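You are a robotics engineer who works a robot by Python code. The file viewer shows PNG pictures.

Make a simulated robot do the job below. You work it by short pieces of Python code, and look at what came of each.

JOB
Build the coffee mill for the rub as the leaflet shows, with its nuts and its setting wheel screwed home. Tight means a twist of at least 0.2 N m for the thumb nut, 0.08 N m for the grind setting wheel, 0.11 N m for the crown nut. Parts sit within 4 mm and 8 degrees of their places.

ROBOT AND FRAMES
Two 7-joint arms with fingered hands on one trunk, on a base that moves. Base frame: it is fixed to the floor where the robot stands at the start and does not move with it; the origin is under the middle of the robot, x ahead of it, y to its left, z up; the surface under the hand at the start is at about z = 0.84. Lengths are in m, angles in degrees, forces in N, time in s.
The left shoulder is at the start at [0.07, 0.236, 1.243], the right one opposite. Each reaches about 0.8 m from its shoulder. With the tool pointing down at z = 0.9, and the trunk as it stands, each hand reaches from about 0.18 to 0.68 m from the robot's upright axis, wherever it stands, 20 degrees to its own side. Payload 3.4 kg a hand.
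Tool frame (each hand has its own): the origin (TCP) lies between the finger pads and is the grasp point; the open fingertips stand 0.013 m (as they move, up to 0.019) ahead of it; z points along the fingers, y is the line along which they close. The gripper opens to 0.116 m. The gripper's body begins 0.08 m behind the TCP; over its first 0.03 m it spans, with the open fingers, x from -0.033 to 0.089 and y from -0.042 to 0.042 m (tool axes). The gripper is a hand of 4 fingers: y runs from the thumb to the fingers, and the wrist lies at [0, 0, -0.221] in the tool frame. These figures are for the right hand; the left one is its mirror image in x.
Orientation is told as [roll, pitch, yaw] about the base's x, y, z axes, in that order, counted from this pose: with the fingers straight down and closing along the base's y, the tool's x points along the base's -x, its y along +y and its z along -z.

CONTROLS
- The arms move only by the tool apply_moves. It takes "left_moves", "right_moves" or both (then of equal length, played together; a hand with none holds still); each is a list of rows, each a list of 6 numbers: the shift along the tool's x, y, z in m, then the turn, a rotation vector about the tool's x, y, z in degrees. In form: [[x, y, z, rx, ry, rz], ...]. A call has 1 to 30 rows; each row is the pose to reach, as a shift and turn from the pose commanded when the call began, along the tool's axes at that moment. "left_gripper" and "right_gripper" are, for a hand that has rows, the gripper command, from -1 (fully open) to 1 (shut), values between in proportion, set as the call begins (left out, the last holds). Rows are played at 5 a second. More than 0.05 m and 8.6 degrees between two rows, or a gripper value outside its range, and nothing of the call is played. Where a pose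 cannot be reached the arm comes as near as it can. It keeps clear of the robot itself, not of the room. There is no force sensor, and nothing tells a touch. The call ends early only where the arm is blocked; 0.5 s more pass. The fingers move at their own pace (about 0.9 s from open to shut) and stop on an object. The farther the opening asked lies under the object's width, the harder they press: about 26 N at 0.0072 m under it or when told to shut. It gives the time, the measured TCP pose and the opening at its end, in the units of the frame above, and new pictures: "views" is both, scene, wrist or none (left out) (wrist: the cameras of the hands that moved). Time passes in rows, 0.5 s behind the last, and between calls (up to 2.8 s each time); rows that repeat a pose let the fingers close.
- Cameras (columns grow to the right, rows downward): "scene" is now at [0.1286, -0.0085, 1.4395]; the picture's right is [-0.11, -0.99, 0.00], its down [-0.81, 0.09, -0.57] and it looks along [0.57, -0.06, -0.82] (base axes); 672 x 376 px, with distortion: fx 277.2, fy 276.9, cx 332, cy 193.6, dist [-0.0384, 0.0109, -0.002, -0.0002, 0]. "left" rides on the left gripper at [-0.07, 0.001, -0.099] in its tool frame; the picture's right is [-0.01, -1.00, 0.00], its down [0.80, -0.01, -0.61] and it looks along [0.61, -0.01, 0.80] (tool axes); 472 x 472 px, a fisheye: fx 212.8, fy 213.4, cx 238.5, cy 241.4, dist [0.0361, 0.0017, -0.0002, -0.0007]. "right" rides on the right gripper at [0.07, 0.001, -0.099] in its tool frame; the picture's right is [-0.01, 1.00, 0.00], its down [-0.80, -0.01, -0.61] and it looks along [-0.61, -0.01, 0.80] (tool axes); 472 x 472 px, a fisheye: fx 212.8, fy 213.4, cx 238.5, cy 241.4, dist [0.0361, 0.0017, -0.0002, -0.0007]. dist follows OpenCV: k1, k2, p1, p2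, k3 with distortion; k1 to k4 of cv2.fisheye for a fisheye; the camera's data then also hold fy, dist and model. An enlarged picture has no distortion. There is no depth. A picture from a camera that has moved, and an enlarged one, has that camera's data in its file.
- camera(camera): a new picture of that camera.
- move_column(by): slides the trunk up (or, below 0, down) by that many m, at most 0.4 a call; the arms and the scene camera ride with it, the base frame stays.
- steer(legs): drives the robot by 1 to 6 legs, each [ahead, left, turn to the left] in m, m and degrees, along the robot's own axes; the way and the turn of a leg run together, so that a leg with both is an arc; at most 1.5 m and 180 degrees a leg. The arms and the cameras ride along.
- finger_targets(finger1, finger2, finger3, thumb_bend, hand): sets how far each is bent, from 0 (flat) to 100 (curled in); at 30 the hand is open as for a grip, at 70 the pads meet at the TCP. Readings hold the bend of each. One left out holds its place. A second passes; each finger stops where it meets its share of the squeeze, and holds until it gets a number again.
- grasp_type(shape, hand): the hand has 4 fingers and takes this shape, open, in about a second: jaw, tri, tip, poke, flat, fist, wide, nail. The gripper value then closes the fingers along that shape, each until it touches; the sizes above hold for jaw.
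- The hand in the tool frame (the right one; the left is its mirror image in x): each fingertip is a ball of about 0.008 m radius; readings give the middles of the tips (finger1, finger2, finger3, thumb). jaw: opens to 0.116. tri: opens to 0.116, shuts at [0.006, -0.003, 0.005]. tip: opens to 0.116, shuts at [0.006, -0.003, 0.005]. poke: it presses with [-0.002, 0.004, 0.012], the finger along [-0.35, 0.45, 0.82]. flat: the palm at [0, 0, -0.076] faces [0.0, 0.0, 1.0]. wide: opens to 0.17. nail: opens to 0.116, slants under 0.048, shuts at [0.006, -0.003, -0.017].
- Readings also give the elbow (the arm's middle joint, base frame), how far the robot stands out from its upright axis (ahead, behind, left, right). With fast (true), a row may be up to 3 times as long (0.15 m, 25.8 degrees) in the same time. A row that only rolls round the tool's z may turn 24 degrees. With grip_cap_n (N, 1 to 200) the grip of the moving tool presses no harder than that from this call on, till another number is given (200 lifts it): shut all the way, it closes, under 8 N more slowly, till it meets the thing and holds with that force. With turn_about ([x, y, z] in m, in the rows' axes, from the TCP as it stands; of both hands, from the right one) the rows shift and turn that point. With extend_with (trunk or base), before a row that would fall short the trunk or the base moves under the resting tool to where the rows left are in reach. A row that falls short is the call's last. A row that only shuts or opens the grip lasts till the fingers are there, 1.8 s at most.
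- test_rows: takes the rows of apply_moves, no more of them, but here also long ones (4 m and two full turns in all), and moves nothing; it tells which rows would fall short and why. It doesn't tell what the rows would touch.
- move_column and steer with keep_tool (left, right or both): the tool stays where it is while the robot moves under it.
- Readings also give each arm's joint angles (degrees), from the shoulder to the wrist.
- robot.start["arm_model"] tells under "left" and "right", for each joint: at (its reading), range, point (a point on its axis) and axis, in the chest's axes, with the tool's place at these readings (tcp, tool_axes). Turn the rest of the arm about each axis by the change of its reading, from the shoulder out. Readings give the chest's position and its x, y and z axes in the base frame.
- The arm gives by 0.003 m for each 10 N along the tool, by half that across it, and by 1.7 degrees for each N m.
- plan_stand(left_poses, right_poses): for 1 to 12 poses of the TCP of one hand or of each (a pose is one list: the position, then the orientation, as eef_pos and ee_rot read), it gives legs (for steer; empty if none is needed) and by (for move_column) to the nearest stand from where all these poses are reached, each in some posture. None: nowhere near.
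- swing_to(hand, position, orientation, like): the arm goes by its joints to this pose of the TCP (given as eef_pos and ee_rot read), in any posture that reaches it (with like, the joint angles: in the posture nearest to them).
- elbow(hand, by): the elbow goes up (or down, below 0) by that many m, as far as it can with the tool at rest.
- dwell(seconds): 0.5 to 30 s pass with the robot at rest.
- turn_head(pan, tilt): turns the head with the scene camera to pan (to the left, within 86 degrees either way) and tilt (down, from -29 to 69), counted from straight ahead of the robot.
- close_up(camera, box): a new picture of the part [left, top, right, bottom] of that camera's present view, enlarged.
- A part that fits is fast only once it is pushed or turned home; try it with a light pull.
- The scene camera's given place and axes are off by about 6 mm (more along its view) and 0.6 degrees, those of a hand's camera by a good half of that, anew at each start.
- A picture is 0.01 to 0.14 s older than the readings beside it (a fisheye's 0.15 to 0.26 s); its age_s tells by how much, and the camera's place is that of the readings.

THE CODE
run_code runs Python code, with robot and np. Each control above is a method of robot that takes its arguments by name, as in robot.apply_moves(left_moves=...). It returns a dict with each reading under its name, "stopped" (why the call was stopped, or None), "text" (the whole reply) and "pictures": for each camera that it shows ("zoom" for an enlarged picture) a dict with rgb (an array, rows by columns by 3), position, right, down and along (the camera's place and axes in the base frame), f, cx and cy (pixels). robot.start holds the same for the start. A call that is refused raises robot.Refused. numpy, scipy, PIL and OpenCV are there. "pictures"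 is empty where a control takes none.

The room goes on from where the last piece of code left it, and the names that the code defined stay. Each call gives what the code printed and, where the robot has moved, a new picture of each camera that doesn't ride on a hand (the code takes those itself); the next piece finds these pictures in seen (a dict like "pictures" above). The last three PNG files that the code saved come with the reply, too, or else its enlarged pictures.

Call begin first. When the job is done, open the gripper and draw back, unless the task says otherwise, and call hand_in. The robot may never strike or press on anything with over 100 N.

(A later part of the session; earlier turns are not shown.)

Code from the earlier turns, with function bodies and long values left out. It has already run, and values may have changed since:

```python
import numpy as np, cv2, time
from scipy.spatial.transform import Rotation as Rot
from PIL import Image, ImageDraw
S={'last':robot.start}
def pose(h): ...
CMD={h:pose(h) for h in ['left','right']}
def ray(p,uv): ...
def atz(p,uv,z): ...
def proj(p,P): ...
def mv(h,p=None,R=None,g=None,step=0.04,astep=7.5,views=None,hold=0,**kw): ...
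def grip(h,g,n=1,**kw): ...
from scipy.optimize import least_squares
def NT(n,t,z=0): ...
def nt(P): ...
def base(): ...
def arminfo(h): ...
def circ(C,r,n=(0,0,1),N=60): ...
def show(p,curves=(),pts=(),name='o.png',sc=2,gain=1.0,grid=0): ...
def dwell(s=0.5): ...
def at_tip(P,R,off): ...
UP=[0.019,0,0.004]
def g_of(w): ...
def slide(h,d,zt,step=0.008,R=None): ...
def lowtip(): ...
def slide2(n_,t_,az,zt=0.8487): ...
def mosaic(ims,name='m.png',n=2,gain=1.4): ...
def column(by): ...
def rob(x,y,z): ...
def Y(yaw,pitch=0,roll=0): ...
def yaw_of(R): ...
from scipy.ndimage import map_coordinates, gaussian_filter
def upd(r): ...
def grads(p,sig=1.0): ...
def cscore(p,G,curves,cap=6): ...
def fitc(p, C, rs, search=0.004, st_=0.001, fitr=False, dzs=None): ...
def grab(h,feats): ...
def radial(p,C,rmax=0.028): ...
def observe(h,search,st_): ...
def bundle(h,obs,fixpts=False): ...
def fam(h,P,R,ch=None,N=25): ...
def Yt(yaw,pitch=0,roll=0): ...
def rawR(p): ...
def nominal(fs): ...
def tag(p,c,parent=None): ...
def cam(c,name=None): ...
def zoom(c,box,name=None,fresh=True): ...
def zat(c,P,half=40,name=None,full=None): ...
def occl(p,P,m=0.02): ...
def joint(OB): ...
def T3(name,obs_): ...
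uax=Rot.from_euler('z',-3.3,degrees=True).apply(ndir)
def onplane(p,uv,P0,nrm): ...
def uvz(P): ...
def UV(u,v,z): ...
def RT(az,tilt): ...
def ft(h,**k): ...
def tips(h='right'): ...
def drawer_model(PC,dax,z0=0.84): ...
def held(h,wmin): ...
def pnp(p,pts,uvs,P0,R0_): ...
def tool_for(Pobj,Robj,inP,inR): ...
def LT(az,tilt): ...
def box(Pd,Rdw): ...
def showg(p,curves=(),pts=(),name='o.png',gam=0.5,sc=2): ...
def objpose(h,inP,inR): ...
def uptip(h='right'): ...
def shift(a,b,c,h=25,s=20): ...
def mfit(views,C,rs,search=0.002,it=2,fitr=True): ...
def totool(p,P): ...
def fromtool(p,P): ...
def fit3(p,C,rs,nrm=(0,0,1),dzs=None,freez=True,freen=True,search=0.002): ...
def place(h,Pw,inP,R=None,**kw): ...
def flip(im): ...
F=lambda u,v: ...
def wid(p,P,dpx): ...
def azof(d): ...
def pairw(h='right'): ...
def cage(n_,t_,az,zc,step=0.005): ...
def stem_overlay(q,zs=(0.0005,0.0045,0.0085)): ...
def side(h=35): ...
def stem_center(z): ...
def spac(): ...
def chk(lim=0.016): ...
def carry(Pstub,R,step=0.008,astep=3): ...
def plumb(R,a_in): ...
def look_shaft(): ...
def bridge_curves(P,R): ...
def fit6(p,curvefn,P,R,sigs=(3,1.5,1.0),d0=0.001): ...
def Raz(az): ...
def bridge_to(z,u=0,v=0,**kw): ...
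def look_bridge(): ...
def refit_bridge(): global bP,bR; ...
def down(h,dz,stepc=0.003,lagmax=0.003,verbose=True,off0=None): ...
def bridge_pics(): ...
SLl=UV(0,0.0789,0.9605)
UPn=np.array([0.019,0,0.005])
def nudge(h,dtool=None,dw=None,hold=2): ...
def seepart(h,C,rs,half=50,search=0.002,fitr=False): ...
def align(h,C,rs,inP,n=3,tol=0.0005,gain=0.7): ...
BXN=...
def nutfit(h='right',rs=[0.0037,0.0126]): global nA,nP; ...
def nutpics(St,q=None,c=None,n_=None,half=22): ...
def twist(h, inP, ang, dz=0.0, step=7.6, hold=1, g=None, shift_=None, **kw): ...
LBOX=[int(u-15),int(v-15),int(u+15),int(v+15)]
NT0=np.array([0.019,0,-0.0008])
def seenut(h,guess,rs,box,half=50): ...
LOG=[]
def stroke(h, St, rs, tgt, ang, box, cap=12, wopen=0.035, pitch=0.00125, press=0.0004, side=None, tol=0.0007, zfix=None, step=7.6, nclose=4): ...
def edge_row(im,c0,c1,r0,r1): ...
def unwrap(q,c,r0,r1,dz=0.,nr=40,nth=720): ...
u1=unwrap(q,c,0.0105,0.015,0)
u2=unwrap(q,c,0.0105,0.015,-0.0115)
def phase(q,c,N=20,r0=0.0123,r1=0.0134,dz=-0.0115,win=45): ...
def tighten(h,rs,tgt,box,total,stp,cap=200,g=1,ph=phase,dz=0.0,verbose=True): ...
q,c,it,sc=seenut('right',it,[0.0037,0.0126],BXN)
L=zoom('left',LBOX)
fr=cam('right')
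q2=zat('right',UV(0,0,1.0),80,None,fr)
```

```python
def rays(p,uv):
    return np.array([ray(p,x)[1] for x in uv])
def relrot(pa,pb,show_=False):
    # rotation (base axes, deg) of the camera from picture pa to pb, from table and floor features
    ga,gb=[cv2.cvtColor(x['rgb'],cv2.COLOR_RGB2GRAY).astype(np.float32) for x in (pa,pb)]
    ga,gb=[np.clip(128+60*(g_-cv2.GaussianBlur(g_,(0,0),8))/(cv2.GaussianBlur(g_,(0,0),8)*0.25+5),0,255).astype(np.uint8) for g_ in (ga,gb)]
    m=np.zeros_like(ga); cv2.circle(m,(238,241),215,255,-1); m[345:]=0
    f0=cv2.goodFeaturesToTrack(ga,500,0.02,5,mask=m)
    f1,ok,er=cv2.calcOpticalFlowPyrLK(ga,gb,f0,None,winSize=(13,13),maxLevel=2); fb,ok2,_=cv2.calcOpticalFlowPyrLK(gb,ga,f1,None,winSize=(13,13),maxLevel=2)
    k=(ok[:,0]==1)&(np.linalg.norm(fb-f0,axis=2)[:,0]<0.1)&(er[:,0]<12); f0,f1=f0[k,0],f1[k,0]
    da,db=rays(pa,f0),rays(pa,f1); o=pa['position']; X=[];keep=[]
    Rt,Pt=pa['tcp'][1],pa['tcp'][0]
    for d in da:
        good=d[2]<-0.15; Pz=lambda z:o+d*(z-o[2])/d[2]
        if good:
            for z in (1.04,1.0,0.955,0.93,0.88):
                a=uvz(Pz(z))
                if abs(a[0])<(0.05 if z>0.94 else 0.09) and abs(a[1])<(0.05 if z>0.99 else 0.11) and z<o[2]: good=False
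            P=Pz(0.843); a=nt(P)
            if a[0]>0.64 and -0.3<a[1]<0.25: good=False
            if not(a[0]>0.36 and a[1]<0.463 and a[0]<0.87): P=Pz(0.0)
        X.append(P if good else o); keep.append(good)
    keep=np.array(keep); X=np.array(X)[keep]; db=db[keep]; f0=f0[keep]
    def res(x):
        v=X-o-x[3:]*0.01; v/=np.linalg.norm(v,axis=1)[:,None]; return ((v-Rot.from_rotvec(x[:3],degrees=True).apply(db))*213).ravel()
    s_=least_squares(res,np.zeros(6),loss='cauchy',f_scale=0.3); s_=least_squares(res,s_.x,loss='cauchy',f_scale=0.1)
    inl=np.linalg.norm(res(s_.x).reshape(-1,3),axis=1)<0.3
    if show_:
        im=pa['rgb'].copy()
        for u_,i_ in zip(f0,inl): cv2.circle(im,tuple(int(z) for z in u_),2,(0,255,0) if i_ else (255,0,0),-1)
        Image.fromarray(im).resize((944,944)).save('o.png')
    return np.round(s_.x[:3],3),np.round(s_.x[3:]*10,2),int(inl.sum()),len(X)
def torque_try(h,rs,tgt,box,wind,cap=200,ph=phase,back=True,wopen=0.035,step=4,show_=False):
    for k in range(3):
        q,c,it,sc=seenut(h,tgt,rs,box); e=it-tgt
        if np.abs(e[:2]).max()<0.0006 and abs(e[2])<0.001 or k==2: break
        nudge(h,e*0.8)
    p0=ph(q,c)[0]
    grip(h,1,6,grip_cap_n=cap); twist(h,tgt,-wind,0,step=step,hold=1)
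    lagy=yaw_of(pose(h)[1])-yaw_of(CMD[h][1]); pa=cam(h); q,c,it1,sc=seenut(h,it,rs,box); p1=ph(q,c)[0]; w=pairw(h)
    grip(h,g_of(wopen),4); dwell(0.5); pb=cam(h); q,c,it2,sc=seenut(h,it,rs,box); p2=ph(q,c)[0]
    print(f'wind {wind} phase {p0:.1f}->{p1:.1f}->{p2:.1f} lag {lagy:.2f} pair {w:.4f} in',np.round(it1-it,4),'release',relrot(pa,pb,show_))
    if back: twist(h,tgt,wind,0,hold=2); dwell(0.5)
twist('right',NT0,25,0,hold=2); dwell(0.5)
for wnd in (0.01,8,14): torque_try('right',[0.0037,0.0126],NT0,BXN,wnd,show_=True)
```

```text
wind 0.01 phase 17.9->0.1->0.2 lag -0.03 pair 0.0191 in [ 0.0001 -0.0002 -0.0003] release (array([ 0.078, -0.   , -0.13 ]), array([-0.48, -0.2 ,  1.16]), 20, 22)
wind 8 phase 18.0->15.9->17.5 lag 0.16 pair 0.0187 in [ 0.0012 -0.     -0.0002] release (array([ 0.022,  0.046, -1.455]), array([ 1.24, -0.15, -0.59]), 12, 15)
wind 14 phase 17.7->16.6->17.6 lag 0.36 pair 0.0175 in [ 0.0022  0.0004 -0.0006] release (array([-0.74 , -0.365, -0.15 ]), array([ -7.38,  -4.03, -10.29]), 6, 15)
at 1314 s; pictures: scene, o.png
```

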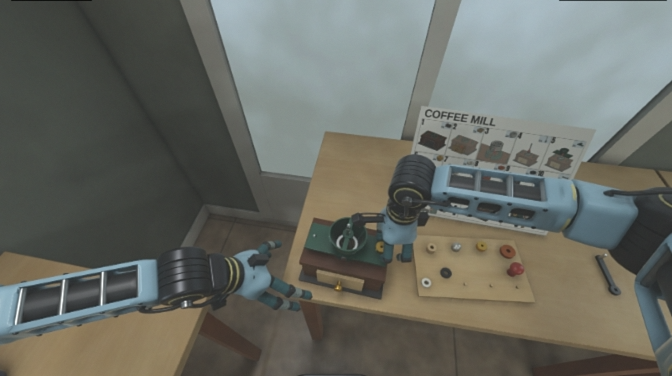

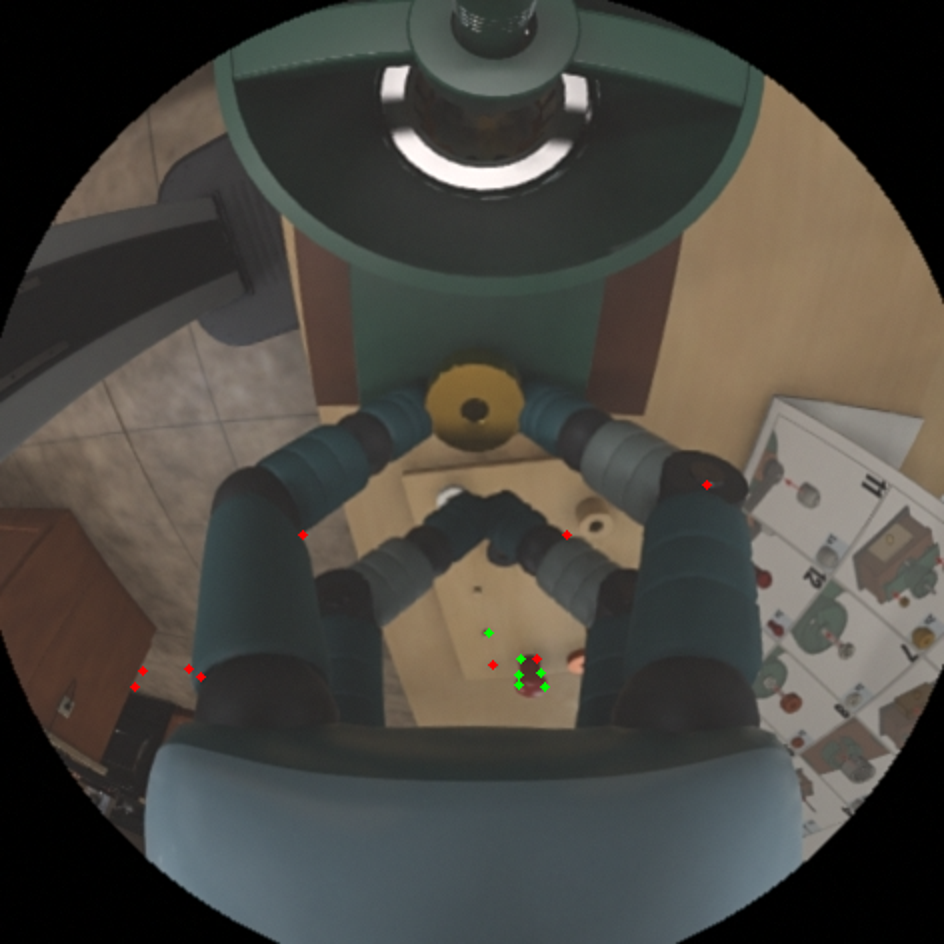

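```python
def line_angle(p,geo,A,B,half=0.004,n=40):
    # edge near the horizontal segment A-B seen in picture p, read with the camera data of geo; returns angle offset (deg) and offset (mm)
    A,B=np.array(A),np.array(B); d=(B-A)/np.linalg.norm(B-A); nn=np.cross([0,0,1],d); s_=np.linspace(0,1,n); o=np.arange(-half,half,0.00005)
    P=A+s_[:,None,None]*(B-A)+o[None,:,None]*nn; uv=proj(geo,P.reshape(-1,3)); a=gaussian_filter(p['rgb'].astype(float),(1,1,0))
    I=np.stack([map_coordinates(a[...,k],[uv[:,1],uv[:,0]],order=1,mode='nearest').reshape(n,-1) for k in range(3)],-1)
    g_=np.linalg.norm(np.gradient(gaussian_filter(I,(0,4,0)),axis=1),axis=-1); j0=np.argmax(gaussian_filter(g_.mean(0),4)); ys=[]
    for r_ in g_:
        lo,hi=max(j0-20,0),min(j0+21,len(o)); w=np.clip(r_[lo:hi]-0.6*r_[lo:hi].max(),0,None); ys.append((w*o[lo:hi]).sum()/w.sum())
    x=s_*np.linalg.norm(B-A); ys=np.array(ys); f_=least_squares(lambda k:(k[0]*x+k[1]-ys)*1e3,[0,np.median(ys)],loss='cauchy',f_scale=0.05)
    return np.degrees(f_.x[0]),np.median(ys)*1000,np.std(f_.fun)
def mill_lines(sg): return [(UV(0.034,sg*0.050,0.9545),UV(0.034,sg*0.083,0.9545)),(UV(-0.034,sg*0.050,0.9545),UV(-0.034,sg*0.083,0.9545)),(UV(0.066,sg*0.04,0.929),UV(0.066,sg*0.085,0.929)),(UV(-0.059,sg*0.04,0.929),UV(-0.059,sg*0.085,0.929))]
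BXW=[140,85,340,285]
def torque_try(h,rs,tgt,box,wind,lines,cap=200,ph=phase,back=True,wopen=0.035,step=4,show_=False,hold=1):
    for k in range(3):
        q,c,it,sc=seenut(h,tgt,rs,box); e=it-tgt
        if np.abs(e[:2]).max()<0.0006 and abs(e[2])<0.001 or k==2: break
        nudge(h,e*0.8)
    p0=ph(q,c)[0]
    grip(h,1,6,grip_cap_n=cap); twist(h,tgt,-wind,0,step=step,hold=hold)
    lagy=yaw_of(pose(h)[1])-yaw_of(CMD[h][1]); pa=zoom(h,BXW); q,c,it1,sc=seenut(h,it,rs,box); p1=ph(q,c)[0]; w=pairw(h); tp_=np.array(S['last'][h+'_fingertips'])
    grip(h,g_of(wopen),4); dwell(0.5); pb=zoom(h,BXW); q,c,it2,sc=seenut(h,it,rs,box); p2=ph(q,c)[0]; lag2=yaw_of(pose(h)[1])-yaw_of(CMD[h][1])
    da=np.array([line_angle(pb,pa,*l)[0]-line_angle(pa,pa,*l)[0] for l in lines])
    print(f'wind {wind} phase {p0:.1f}->{p1:.1f}->{p2:.1f} lag {lagy:.2f}/{lag2:.2f} pair {w:.4f} tipx {tp_[0,0]:.4f} {tp_[3,0]:.4f} in',np.round(it1-it2,4),'release',np.round(da,2),round(float(np.mean(da)),3) if len(da) else '')
    if show_: mosaic([show(pa,[np.array(l) for l in lines],name=None,sc=1),show(pb,[np.array(l) for l in lines],name=None,sc=1)])
    if back: twist(h,tgt,wind,0,hold=2); dwell(0.5)
for wnd in (0.01,8,14,20): torque_try('right',[0.0037,0.0126],NT0,BXN,wnd,mill_lines(-1),show_=True)
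```

```text
wind 0.01 phase 17.5->17.6->17.6 lag 0.07/0.07 pair 0.0183 tipx 0.0191 0.0184 in [ 0.0002 -0.0001 -0.0003] release [ 0.25  0.07  0.06 -0.02] 0.089
wind 8 phase 17.7->17.2->17.4 lag 0.16/0.16 pair 0.0184 tipx 0.0188 0.0180 in [ 0.0012 -0.0004 -0.0008] release [0.66 0.17 0.67 0.23] 0.43
wind 14 phase 17.5->16.6->17.3 lag 0.56/0.16 pair 0.0176 tipx 0.0192 0.0178 in [ 0.0016  0.0006 -0.0013] release [1.42 0.94 1.43 1.03] 1.207
wind 20 phase 17.5->15.6->17.4 lag 0.46/0.06 pair 0.0169 tipx 0.0190 0.0172 in [ 0.0027  0.0005 -0.0004] release [ 1.22  1.38  1.18 -0.01] 0.945
at 1349 s; pictures: scene, m.png
```

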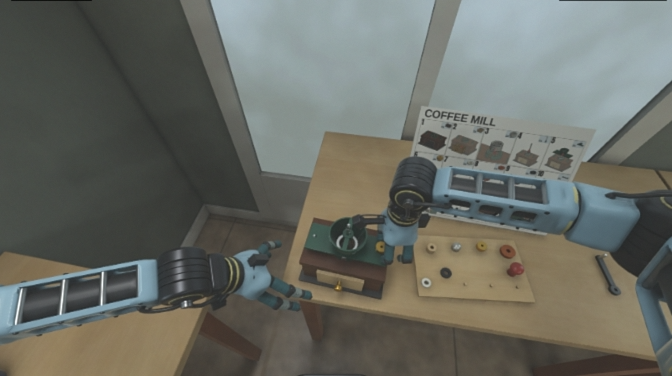

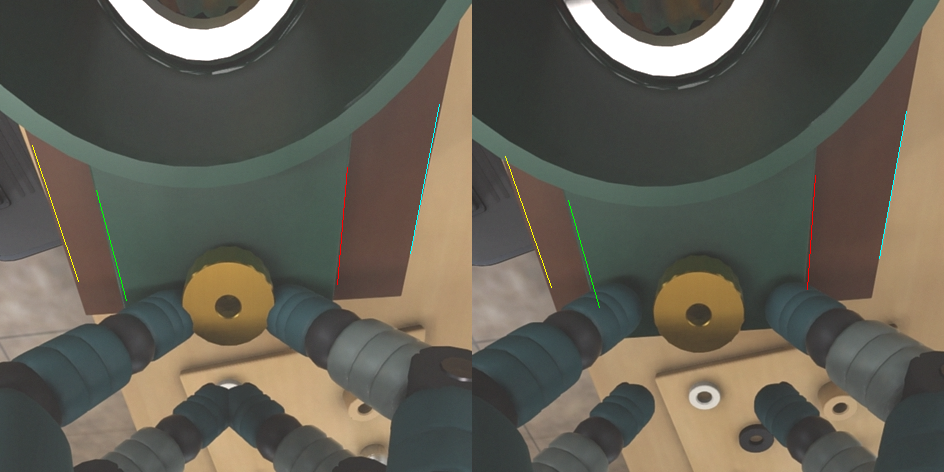

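```python
for x_,wnd in ((0.018,20),(0.0175,24),(0.018,28)):
    torque_try('right',[0.0037,0.0126],np.array([x_,0,-0.0012]),BXN,wnd,mill_lines(-1),show_=True,step=6,hold=0)
L=zoom('left',LBOX); print(edge_row(flip(L['rgb']),200,250,275,310))
```

```text
wind 20 phase 17.2->15.2->17.2 lag 0.56/0.06 pair 0.0167 tipx 0.0187 0.0173 in [ 0.0029  0.0014 -0.0004] release [ 1.82  1.93  1.84 -0.08] 1.376
wind 24 phase 16.9->12.7->14.0 lag 0.66/0.16 pair 0.0193 tipx 0.0194 0.0181 in [-0.0032  0.0009  0.0002] release [ 1.61 -0.3   1.36  1.26] 0.983
wind 28 phase 13.5->9.5->11.5 lag 0.26/0.26 pair 0.0171 tipx 0.0190 0.0177 in [ 0.0028 -0.0003 -0.0004] release [0.88 1.17 0.91 0.94] 0.974
291.81808366487246
at 1377 s; pictures: scene, m.png
```

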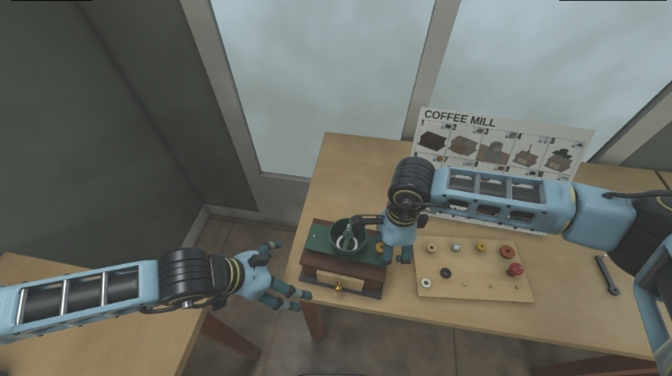

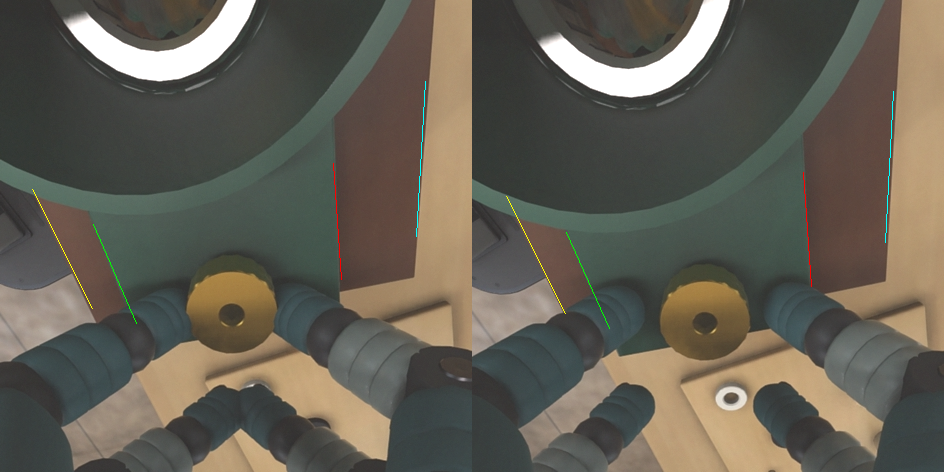

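```python
mv('right',CMD['right'][0]+[0,0,0.04],step=0.015)
mv('right',NT(0.48,0.06,1.01),Y(270))
mv('right',NT(0.50,0.03,1.0),Y(180))
NB=NT(0.5697,-0.0368,0.8652); Rn=Y(90)
mv('right',at_tip(NB+[0,0,0.09],Rn,UP),Rn,g=g_of(0.036))
place('right',NB+[0,0,0.03],UPn,Rn); dwell(0.7); arminfo('right')
fr=cam('right'); q=zat('right',NB,36,None,fr)
C,rs,sc=fitc(q,NB,[0.0035,0.0126],0.004,0.001,True); print(nt(C),rs,sc)
mosaic([fr['rgb'],show(q,[circ(C,rs[0]),circ(C,rs[1])],name=None,sc=1)])
```

```text
tcp [ 0.5704 -0.0178  0.9004] wrist [ 0.5668 -0.0179  1.1228] elbow [ 0.3207 -0.141   1.2541] clr 0.209 [59.2, 61.9, -85.7, 82.2, -102.0, 65.2, 32.3]
[ 0.5701 -0.0354  0.8652] [0.0035 0.0127] 1.3581315423955747
at 1390 s; pictures: scene, m.png
```

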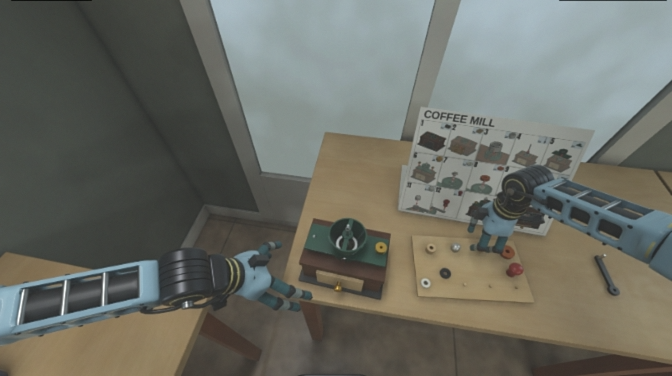

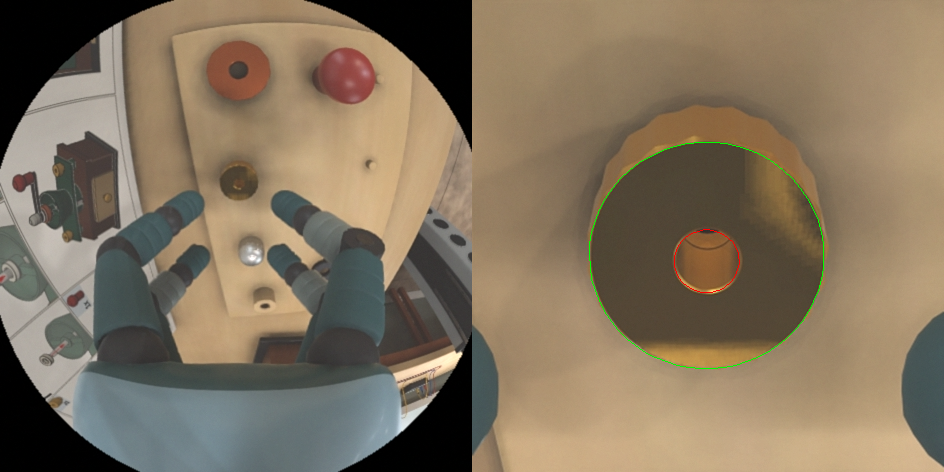

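```python
G=np.array([C[0],C[1],0.8612])
mv('right',CMD['right'][0]-[0,0,0.02])
print(place('right',G,UPn,Rn,step=0.006)); dwell(0.7)
q,C2=align('right',C,[0.0035,0.0126],np.array([0.019,0,0.0005]))
grip('right',1,8,grip_cap_n=12); dwell(0.7); tips('right')
q,C3,r_,sc=seepart('right',C2,[0.0035,0.0126]); nP=totool(q,C3); print(nP,nt(C3),sc)
mv('right',CMD['right'][0]+[0,0,0.024],step=0.004); dwell(0.7)
q,c,n_=nutfit()
show(q,[circ(c,0.0126,n_)],gain=1.4);
```

```text
[-0.0009 -0.002  -0.0013]
  in tool [0.0178 0.0002 0.0003] 1.12
  in tool [ 0.019  -0.0001 -0.    ] 1.26
  in tool [ 0.019  -0.0001 -0.    ] 1.26
  in tool [0.0193 0.0007 0.0006] 1.08
right w 0.0148 [63.0, 70.0, 72.0, 62.0] [[0.019, 0.0187, 0.0034], [-0.0199, 0.0067, 0.0044], [-0.0189, -0.0042, 0.0041], [0.0194, -0.0182, 0.0042]]
[ 0.0203 -0.      0.0004] [ 0.5701 -0.0363  0.8652] 0.98167454971936
nut in tool [ 0.0218  0.0004 -0.0013] axis [-0.008 -0.019  1.   ] sc 1.64 uvz [ 0.1189 -0.3496  0.8909] pair 0.0197
at 1406 s; pictures: scene, o.png
```

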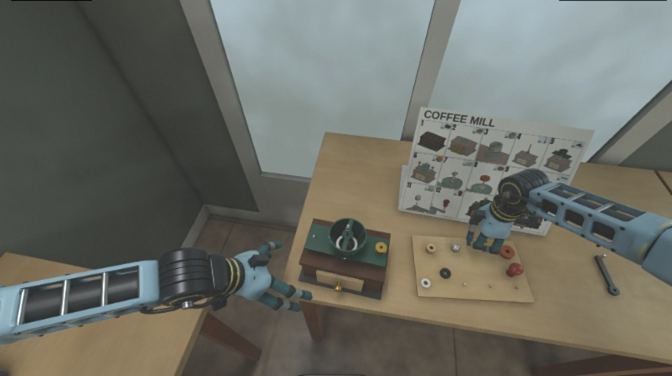

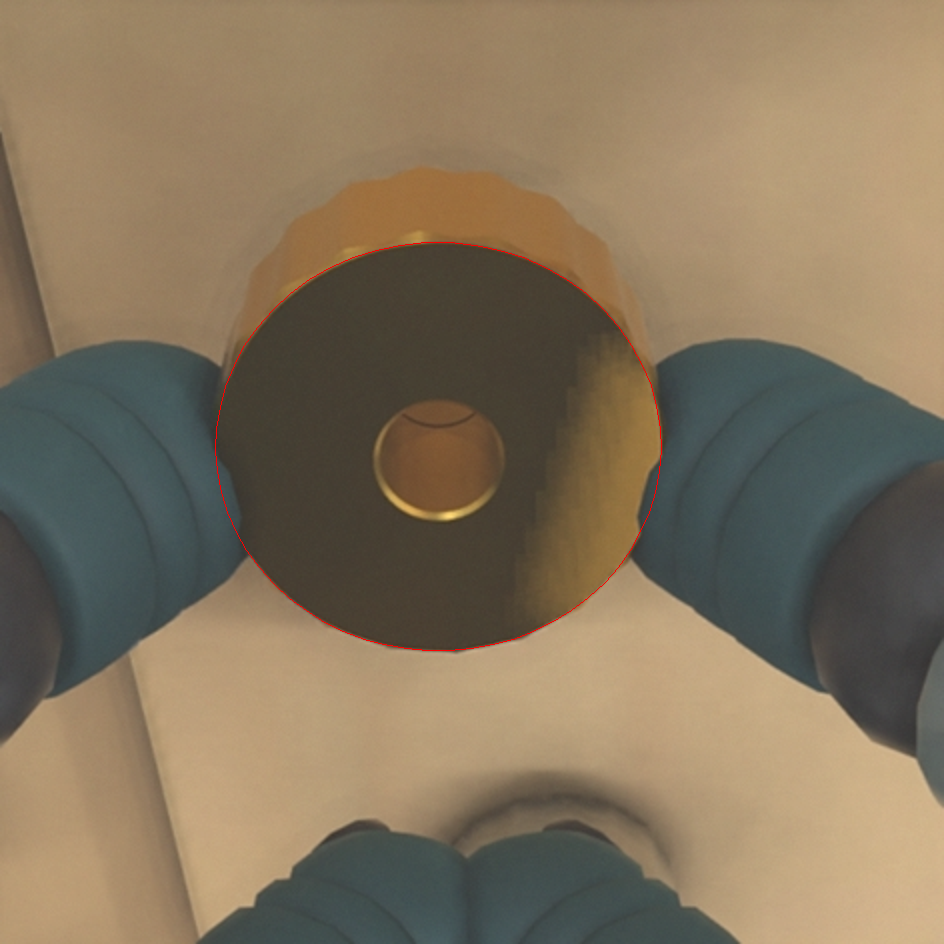

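```python
mv('right',CMD['right'][0]-[0,0,0.0245],step=0.009)
print(pairw(), pose('right')[0])
grip('right',g_of(0.036),4); dwell(0.7)
fr=cam('right'); q=zoom('right',BXN,fresh=False)
C,rs,sc=fitc(q,np.r_[c[:2],0.8652],[0.0035,0.0126],0.005,0.001,True); print(nt(C),rs,sc,totool(q,C))
mosaic([fr['rgb'],show(q,[circ(C,rs[0]),circ(C,rs[1])],name=None,sc=1)])
```

```text
0.019700000000000002 [ 0.5276 -0.221   0.8652]
[ 0.5719 -0.0374  0.8652] [0.0035 0.0128] 1.2746183357156329 [ 0.0211  0.0002 -0.0004]
at 1409 s; pictures: scene, m.png
```

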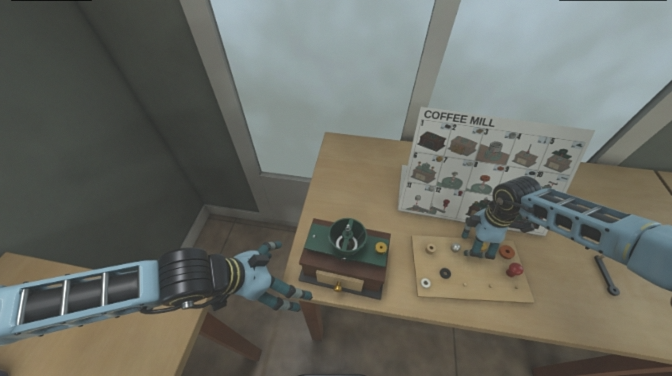

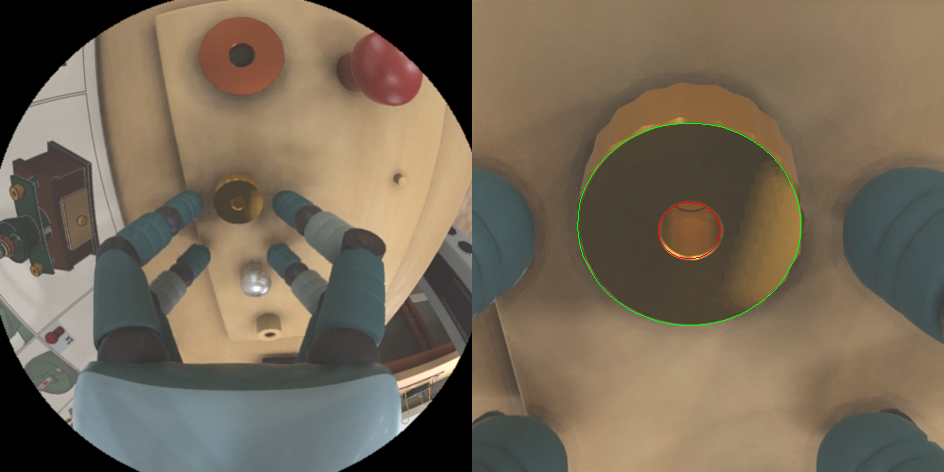

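```python
def centre(h,tgt,rs,box,n=4,tol=0.0004,tolz=0.0008,guess=None,gain=0.7):
    it=np.array(tgt if guess is None else guess)
    for k in range(n+1):
        q,c,it,sc=seenut(h,it,rs,box); e=it-tgt; print('  in tool',np.round(it,4),round(sc,2))
        if (np.abs(e[:2]).max()<tol and abs(e[2])<tolz) or k==n: break
        nudge(h,e*gain)
    return q,c,it
RSN=[0.0037,0.0126]
q,c,it=centre('right',np.array([0.0185,0,-0.0005]),RSN,BXN,guess=[0.021,0,-0.001])
grip('right',1,8,grip_cap_n=10); dwell(0.7); nP=it; q,c,n_=nutfit()
mv('right',CMD['right'][0]+[0,0,0.008],step=0.003); dwell(0.7); q,c,n_=nutfit()
dwell(4); q,c,n_=nutfit()
show(q,[circ(c,0.0126,n_)],gain=1.4);
```

```text
in tool [ 0.0215  0.0003 -0.001 ] 1.62
  in tool [ 0.019  -0.0003 -0.0007] 1.54
  in tool [ 0.0186 -0.0002 -0.0005] 1.63
nut in tool [ 0.0185  0.0011 -0.0013] axis [-0.013 -0.003  1.   ] sc 1.45 uvz [ 0.12   -0.3493  0.8673] pair 0.0194
nut in tool [ 0.0185  0.0011 -0.0013] axis [-0.014 -0.003  1.   ] sc 1.5 uvz [ 0.1196 -0.348   0.8755] pair 0.0194
nut in tool [ 0.0185  0.0011 -0.0013] axis [-0.013 -0.002  1.   ] sc 1.52 uvz [ 0.1196 -0.348   0.8755] pair 0.0194
at 1421 s; pictures: scene, o.png
```

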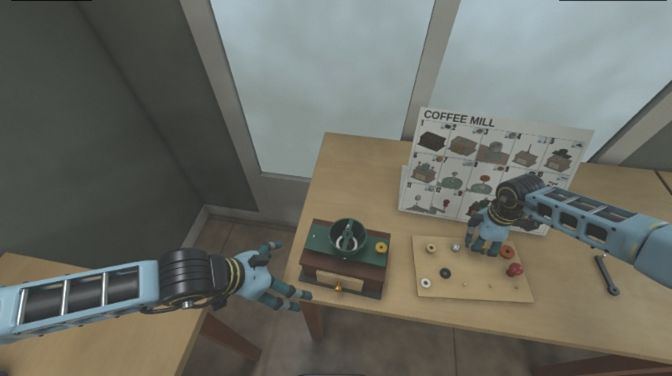

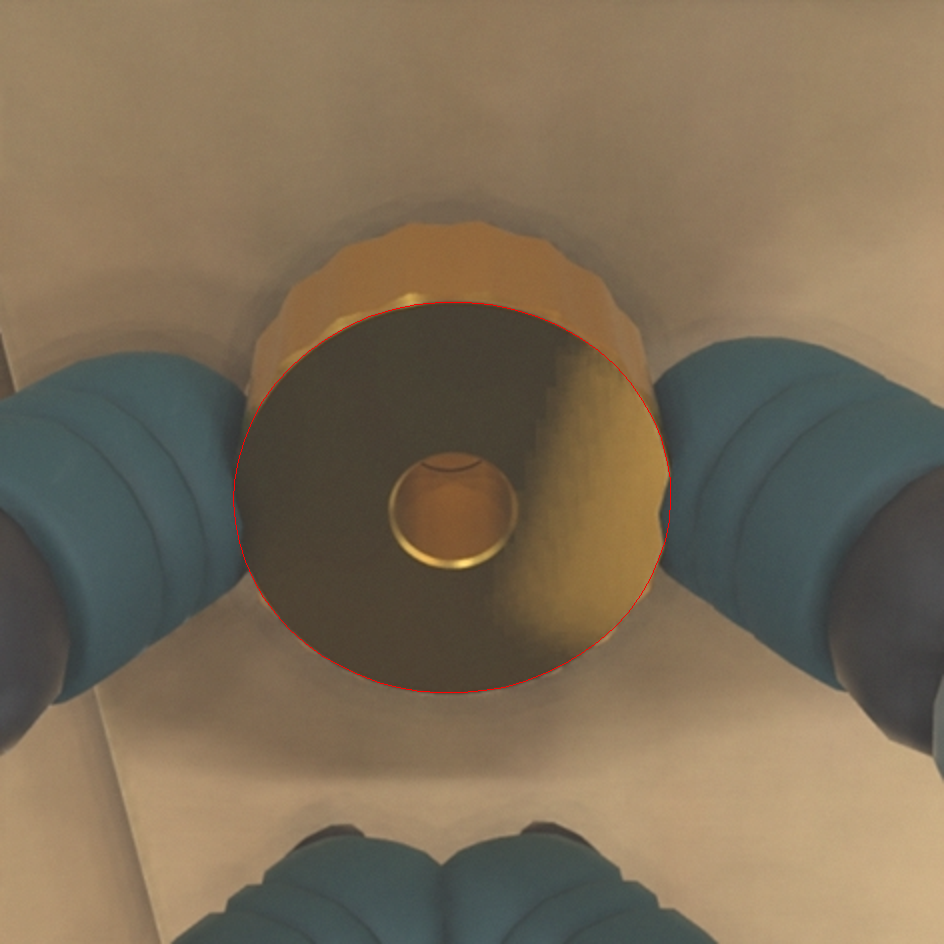

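```python
mv('right',CMD['right'][0]+[0,0,0.06],step=0.012)
mv('right',NT(0.50,0.05,1.0),Y(80),step=0.02); print(pairw())
r=upd(robot.steer(legs=[[0,0,14]])); dwell(0.5)
for hh in ['left','right']: CMD[hh]=pose(hh)
print(r['robot x, y, heading'],nt(base()[0]),r['stopped']); arminfo('right'); arminfo('left')
q,c,n_=nutfit()
mv('left',NT(0.40,0.56,0.98),Y(110,40))
for yw in (49,125):
    R=Y(yw); f_=fam('right',at_tip(SLl+[0,0,0.012],R,UP),R,N=10); print([(x[0],x[1].tolist()) for x in f_ if x[1][2]<0 and x[1][4]<0][:2])
arminfo('left')
```

```text
0.021000000000000005
[0.1373, 0.2506, 2.6] [0.0381 0.2832 0.    ] None
tcp [0.5416 0.167  1.0016] wrist [0.5394 0.1668 1.2226] elbow [ 0.3961 -0.0941  1.2884] clr 0.283 [65.8, 71.6, -82.7, 113.5, -103.3, 78.8, 62.6]
tcp [0.3206 0.5072 0.9739] wrist [0.2083 0.5807 1.1511] elbow [-0.0097  0.779   1.2291] clr 0.66 [37.9, 66.6, -78.7, 134.9, -142.0, 42.8, 109.1]
nut in tool [ 0.0185  0.0006 -0.0014] axis [ 0.006 -0.008  1.   ] sc 1.49 uvz [ 0.0811 -0.1646  1.0024] pair 0.021
[(21, [56.0, 22.0, -71.0, 90.0, -121.0, 94.0, 126.0]), (18, [52.0, 21.0, -66.0, 90.0, -126.0, 97.0, 124.0])]
[(24, [59.0, 24.0, -77.0, 94.0, -118.0, 91.0, 56.0]), (10, [42.0, 16.0, -56.0, 94.0, -137.0, 105.0, 46.0])]
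tcp [0.4025 0.5586 0.9792] wrist [0.3504 0.6907 1.1506] elbow [0.067  0.772  1.2284] clr 0.647 [53.9, 53.4, -76.6, 98.3, -77.1, 54.3, 25.7]
at 1428 s; pictures: scene, 2211_zoom.png
```

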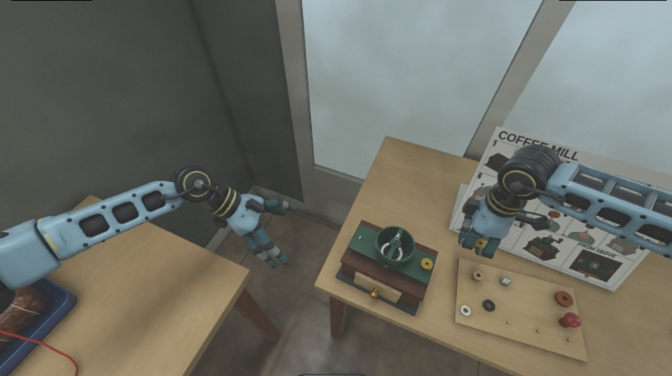

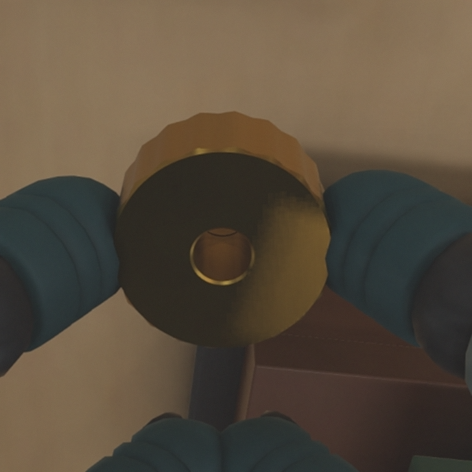

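```python
mv('right',NT(0.58,0.24,1.025),Y(87),step=0.02)
mv('right',NT(0.565,0.43,1.025),step=0.02)
mv('right',at_tip(SLl+[0,0,0.062],Y(87),nP),step=0.02)
place('right',SLl+[0,0,0.05],nP,Y(87)); dwell(0.7); arminfo('right')
fr=cam('right'); qs=zat('right',SLl,40,None,fr)
St,rs,sc=fitc(qs,SLl,[0.002],0.004,0.0005); print(uvz(St),sc)
q,c,n_=nutfit()
fl=cam('left'); L=zat('left',SLl+[0,0,0.02],35,None,fl)
mosaic([fr['rgb'],show(qs,[circ(St,0.002)],name=None,sc=1),fl['rgb'],flip(show(L,[circ(c,0.0126,n_),np.array([St,St+[0,0,0.05]])],name=None,sc=1))])
```

```text
tcp [0.4753 0.4165 1.011 ] wrist [0.474  0.4148 1.2333] elbow [0.4616 0.1106 1.2487] clr 0.358 [71.1, 25.3, -84.5, 94.9, -107.4, 88.5, 95.7]
[0.0026 0.0755 0.9605] 0.7730956636106932
nut in tool [ 0.0189  0.0005 -0.0014] axis [0.016 0.002 1.   ] sc 1.28 uvz [-0.0003  0.0792  1.0121] pair 0.0202
at 1439 s; pictures: scene, m.png
```

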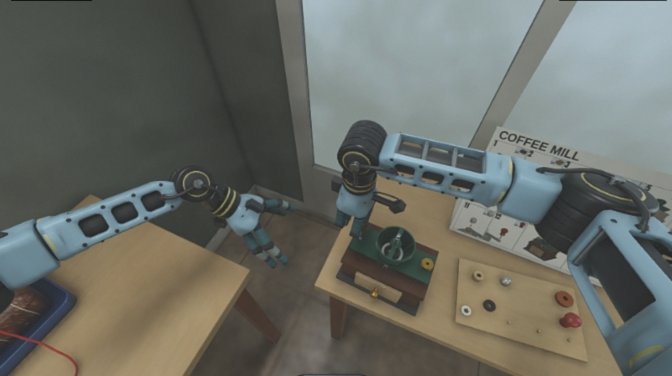

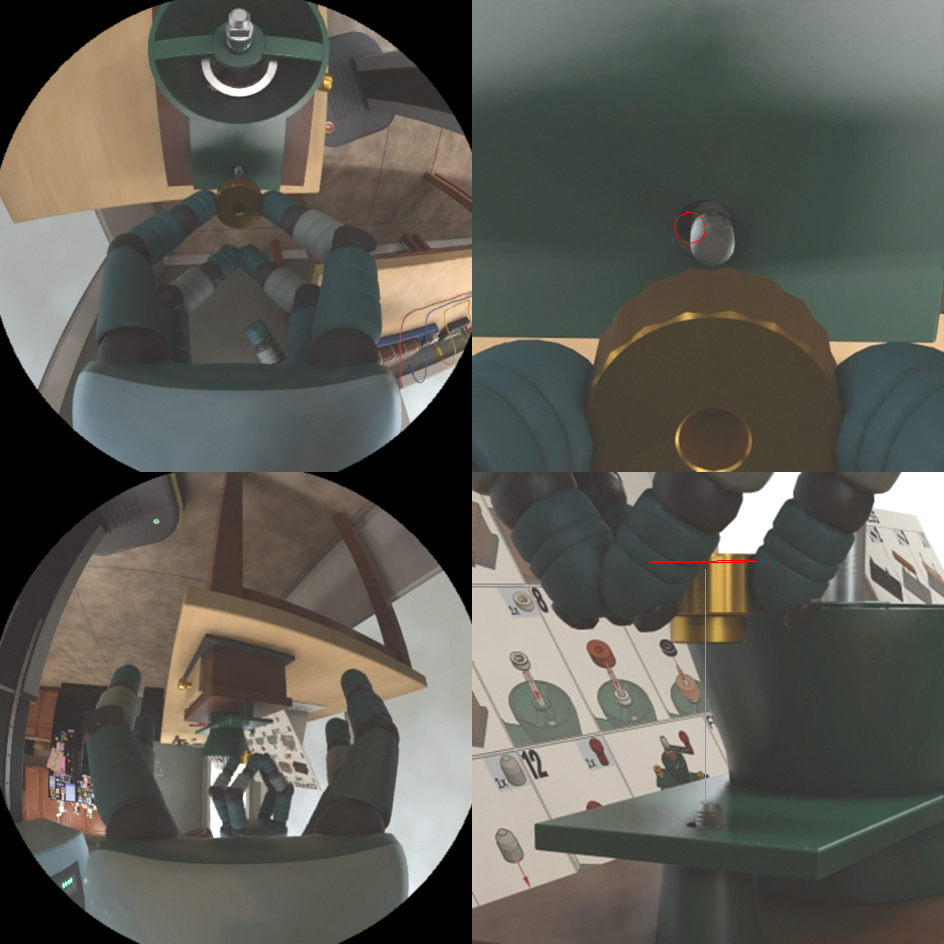

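```python
St=atz(qs,(242,249),0.9605); print(uvz(St))
im0=showg(qs,[circ(St,0.002),circ(St-[0,0,0.002],0.003)],name=None,sc=1)
place('right',St+[0,0,0.032],nP,Y(125))
q,c,n_=nutfit()
place('right',St+[0,0,0.0215],nP,Y(125),step=0.004); dwell(0.5)
q,c,n_=nutfit()
L=zat('left',St+[0,0,0.008],20); fr=cam('right'); s=zat('scene',St+[0,0,0.01],32)
mosaic([flip(show(L,[circ(c,0.0126,n_),np.array([St,St+[0,0,0.03]])],name=None,sc=1)),np.array(im0)/1.4,fr['rgb'],np.array(Image.fromarray(s['rgb']).resize((839,472)))[:,183:655]])
```

```text
[-0.0005  0.0783  0.9605]
nut in tool [ 0.0185  0.0007 -0.0011] axis [ 0.001 -0.004  1.   ] sc 1.06 uvz [-0.0004  0.0787  0.9911] pair 0.0201
nut in tool [ 0.0184  0.0007 -0.0008] axis [ 0.004 -0.013  1.   ] sc 0.94 uvz [0.0011 0.0782 0.981 ] pair 0.0201
at 1448 s; pictures: scene, m.png
```

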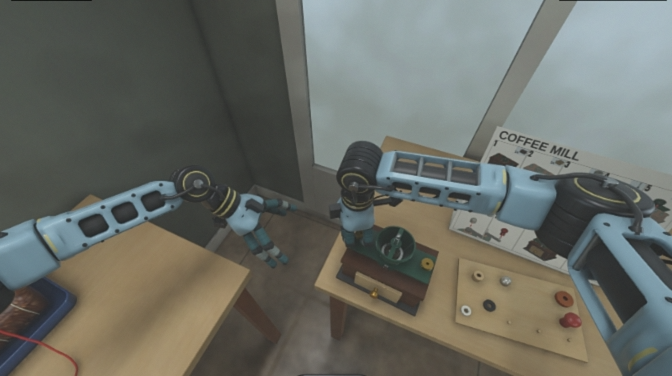

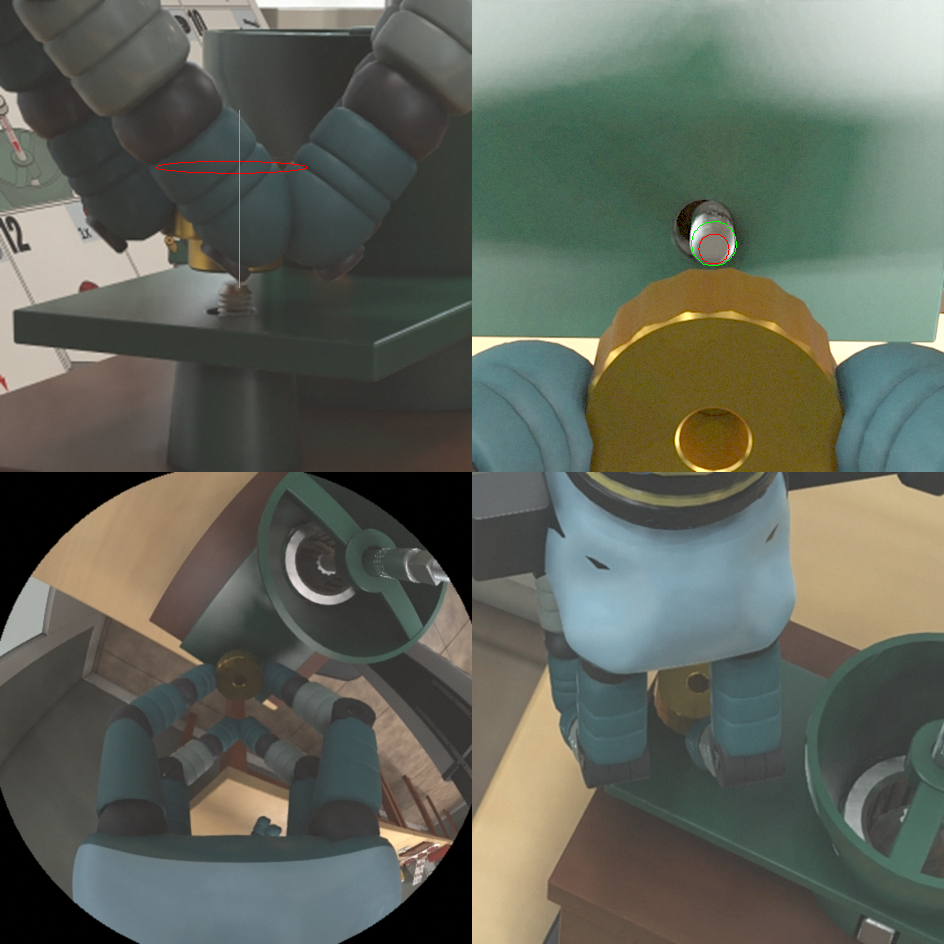

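```python
nudge('right',dw=-0.001*uax)
q,c,n_=nutfit()
lag=down('right',0.0055,0.0014,0.0018)
dwell(0.5); q,c,n_=nutfit()
fl=cam('left'); u,v=proj(fl,St+[0,0,0.004]); LBOX=[int(u-17),int(v-17),int(u+17),int(v+17)]
A=flip(zoom('left',LBOX)['rgb'])
mosaic([A,show(q,[circ(c,0.0126,n_)],name=None,sc=1)],gain=1.8)
```

```text
nut in tool [ 0.0185  0.0007 -0.0011] axis [ 0.006 -0.005  1.   ] sc 0.97 uvz [-0.003   0.0788  0.9815] pair 0.0201
 z 0.9774 lag -1.4; z 0.9770 lag -0.4; z 0.9763 lag 0.3; z 0.9762 lag 1.5;
nut in tool [ 0.0191  0.0002 -0.0005] axis [ 0.033 -0.04   0.999] sc 0.76 uvz [0.0002 0.0781 0.9769] pair 0.0201
at 1453 s; pictures: scene, m.png
```

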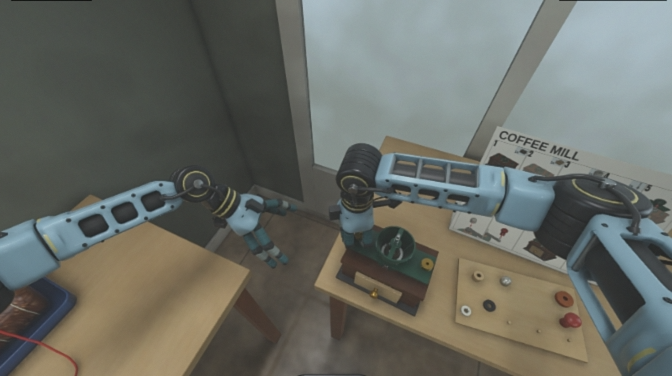

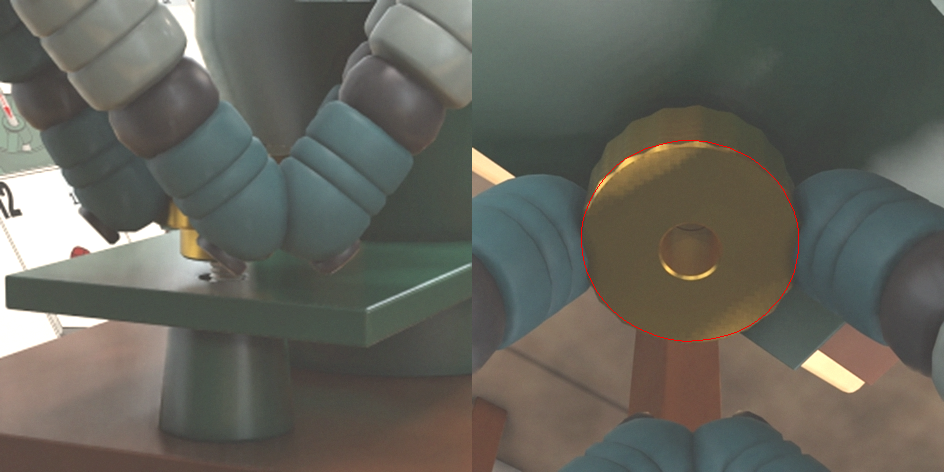

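```python
nP=np.array([0.0185,0.0005,-0.0013])
twist('right',nP,-76,0.0006); dwell(0.7)
print('cmd-meas',CMD['right'][0]-pose('right')[0])
q,c,n_=nutfit()
A=flip(zoom('left',LBOX)['rgb']); fr=cam('right'); s=zat('scene',St+[0,0,0.01],32)
mosaic([A,show(q,[circ(c,0.0126,n_)],name=None,sc=1),fr['rgb'],np.array(Image.fromarray(s['rgb']).resize((839,472)))[:,183:655]],gain=1.6)
```

```text
cmd-meas [-0.0006  0.0006 -0.0009]
nut in tool [ 0.0188 -0.0006 -0.0023] axis [0.008 0.018 1.   ] sc 0.88 uvz [-0.0003  0.0779  0.9783] pair 0.0203
at 1456 s; pictures: scene, m.png
```

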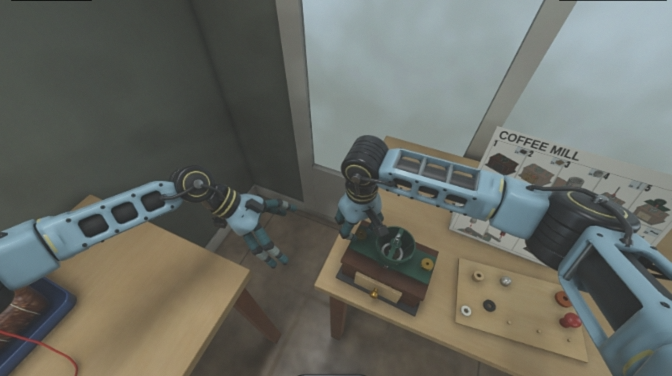

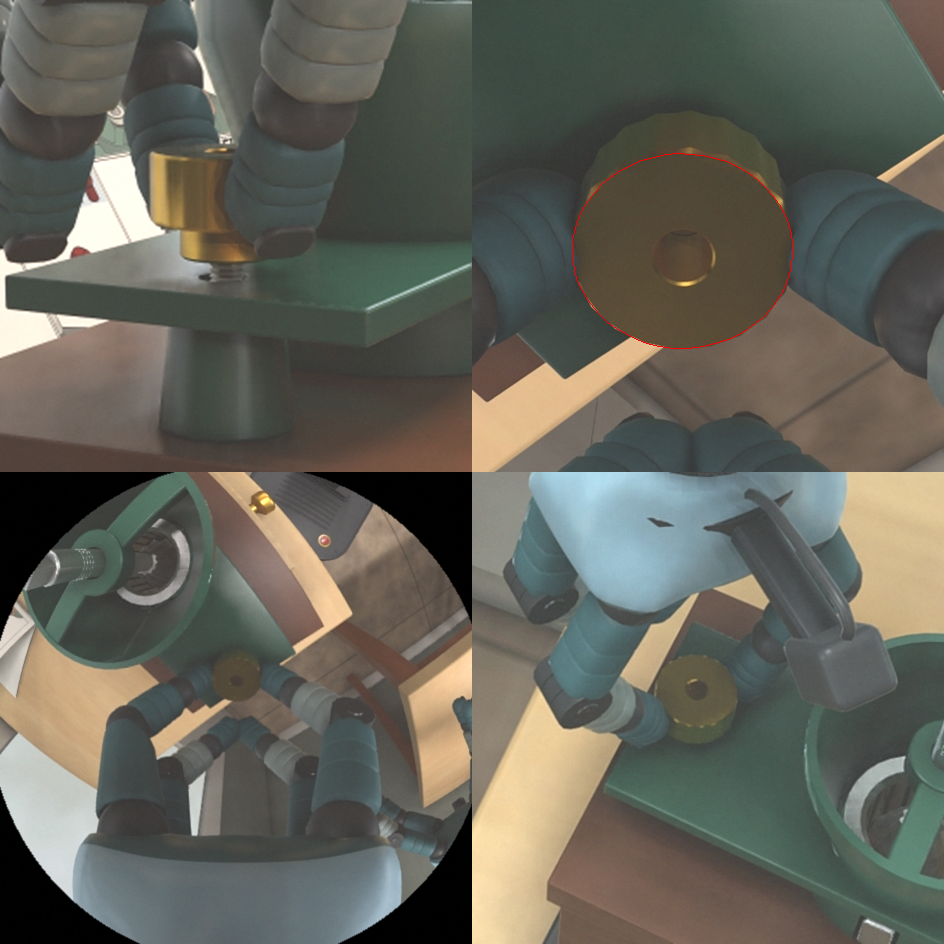

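```python
grip('right',g_of(0.035),4); dwell(0.5)
NT0=np.array([0.0185,0,-0.0012]); LOG=[]
for i in range(6): stroke('right',St,RSN,NT0,76,BXN,side=('left',LBOX),pitch=0.001,cap=10)
print([round(edge_row(im,200,250,245,290),2) for im in LOG])
mosaic([LOG[0],LOG[1],LOG[-2],LOG[-1]],gain=1.7)
```

```text
t 1470 in tool [ 0.0188 -0.0001 -0.0019] z 0.9773 sc 1.08 k 1 pair 0.0212 0.0202 yawlag -0.14
t 1482 in tool [ 0.0194  0.0002 -0.0012] z 0.9767 sc 1.08 k 2 pair 0.0265 0.0198 yawlag -0.14
t 1493 in tool [ 0.0184 -0.0004 -0.0013] z 0.9761 sc 1.04 k 1 pair 0.0248 0.0208 yawlag 0.16
t 1505 in tool [ 0.0186  0.0002 -0.0019] z 0.976 sc 1.16 k 1 pair 0.0224 0.0205 yawlag 0.06
t 1514 in tool [ 0.0189  0.0001 -0.001 ] z 0.9758 sc 1.08 k 0 pair 0.022 0.0212 yawlag 0.16
t 1525 in tool [ 0.0183  0.0004 -0.002 ] z 0.9757 sc 1.16 k 1 pair 0.0202 0.0202 yawlag -0.04
[np.float64(261.2), np.float64(262.52), np.float64(263.95), np.float64(264.99), np.float64(266.15), np.float64(267.48)]
at 1525 s; pictures: scene, m.png
```

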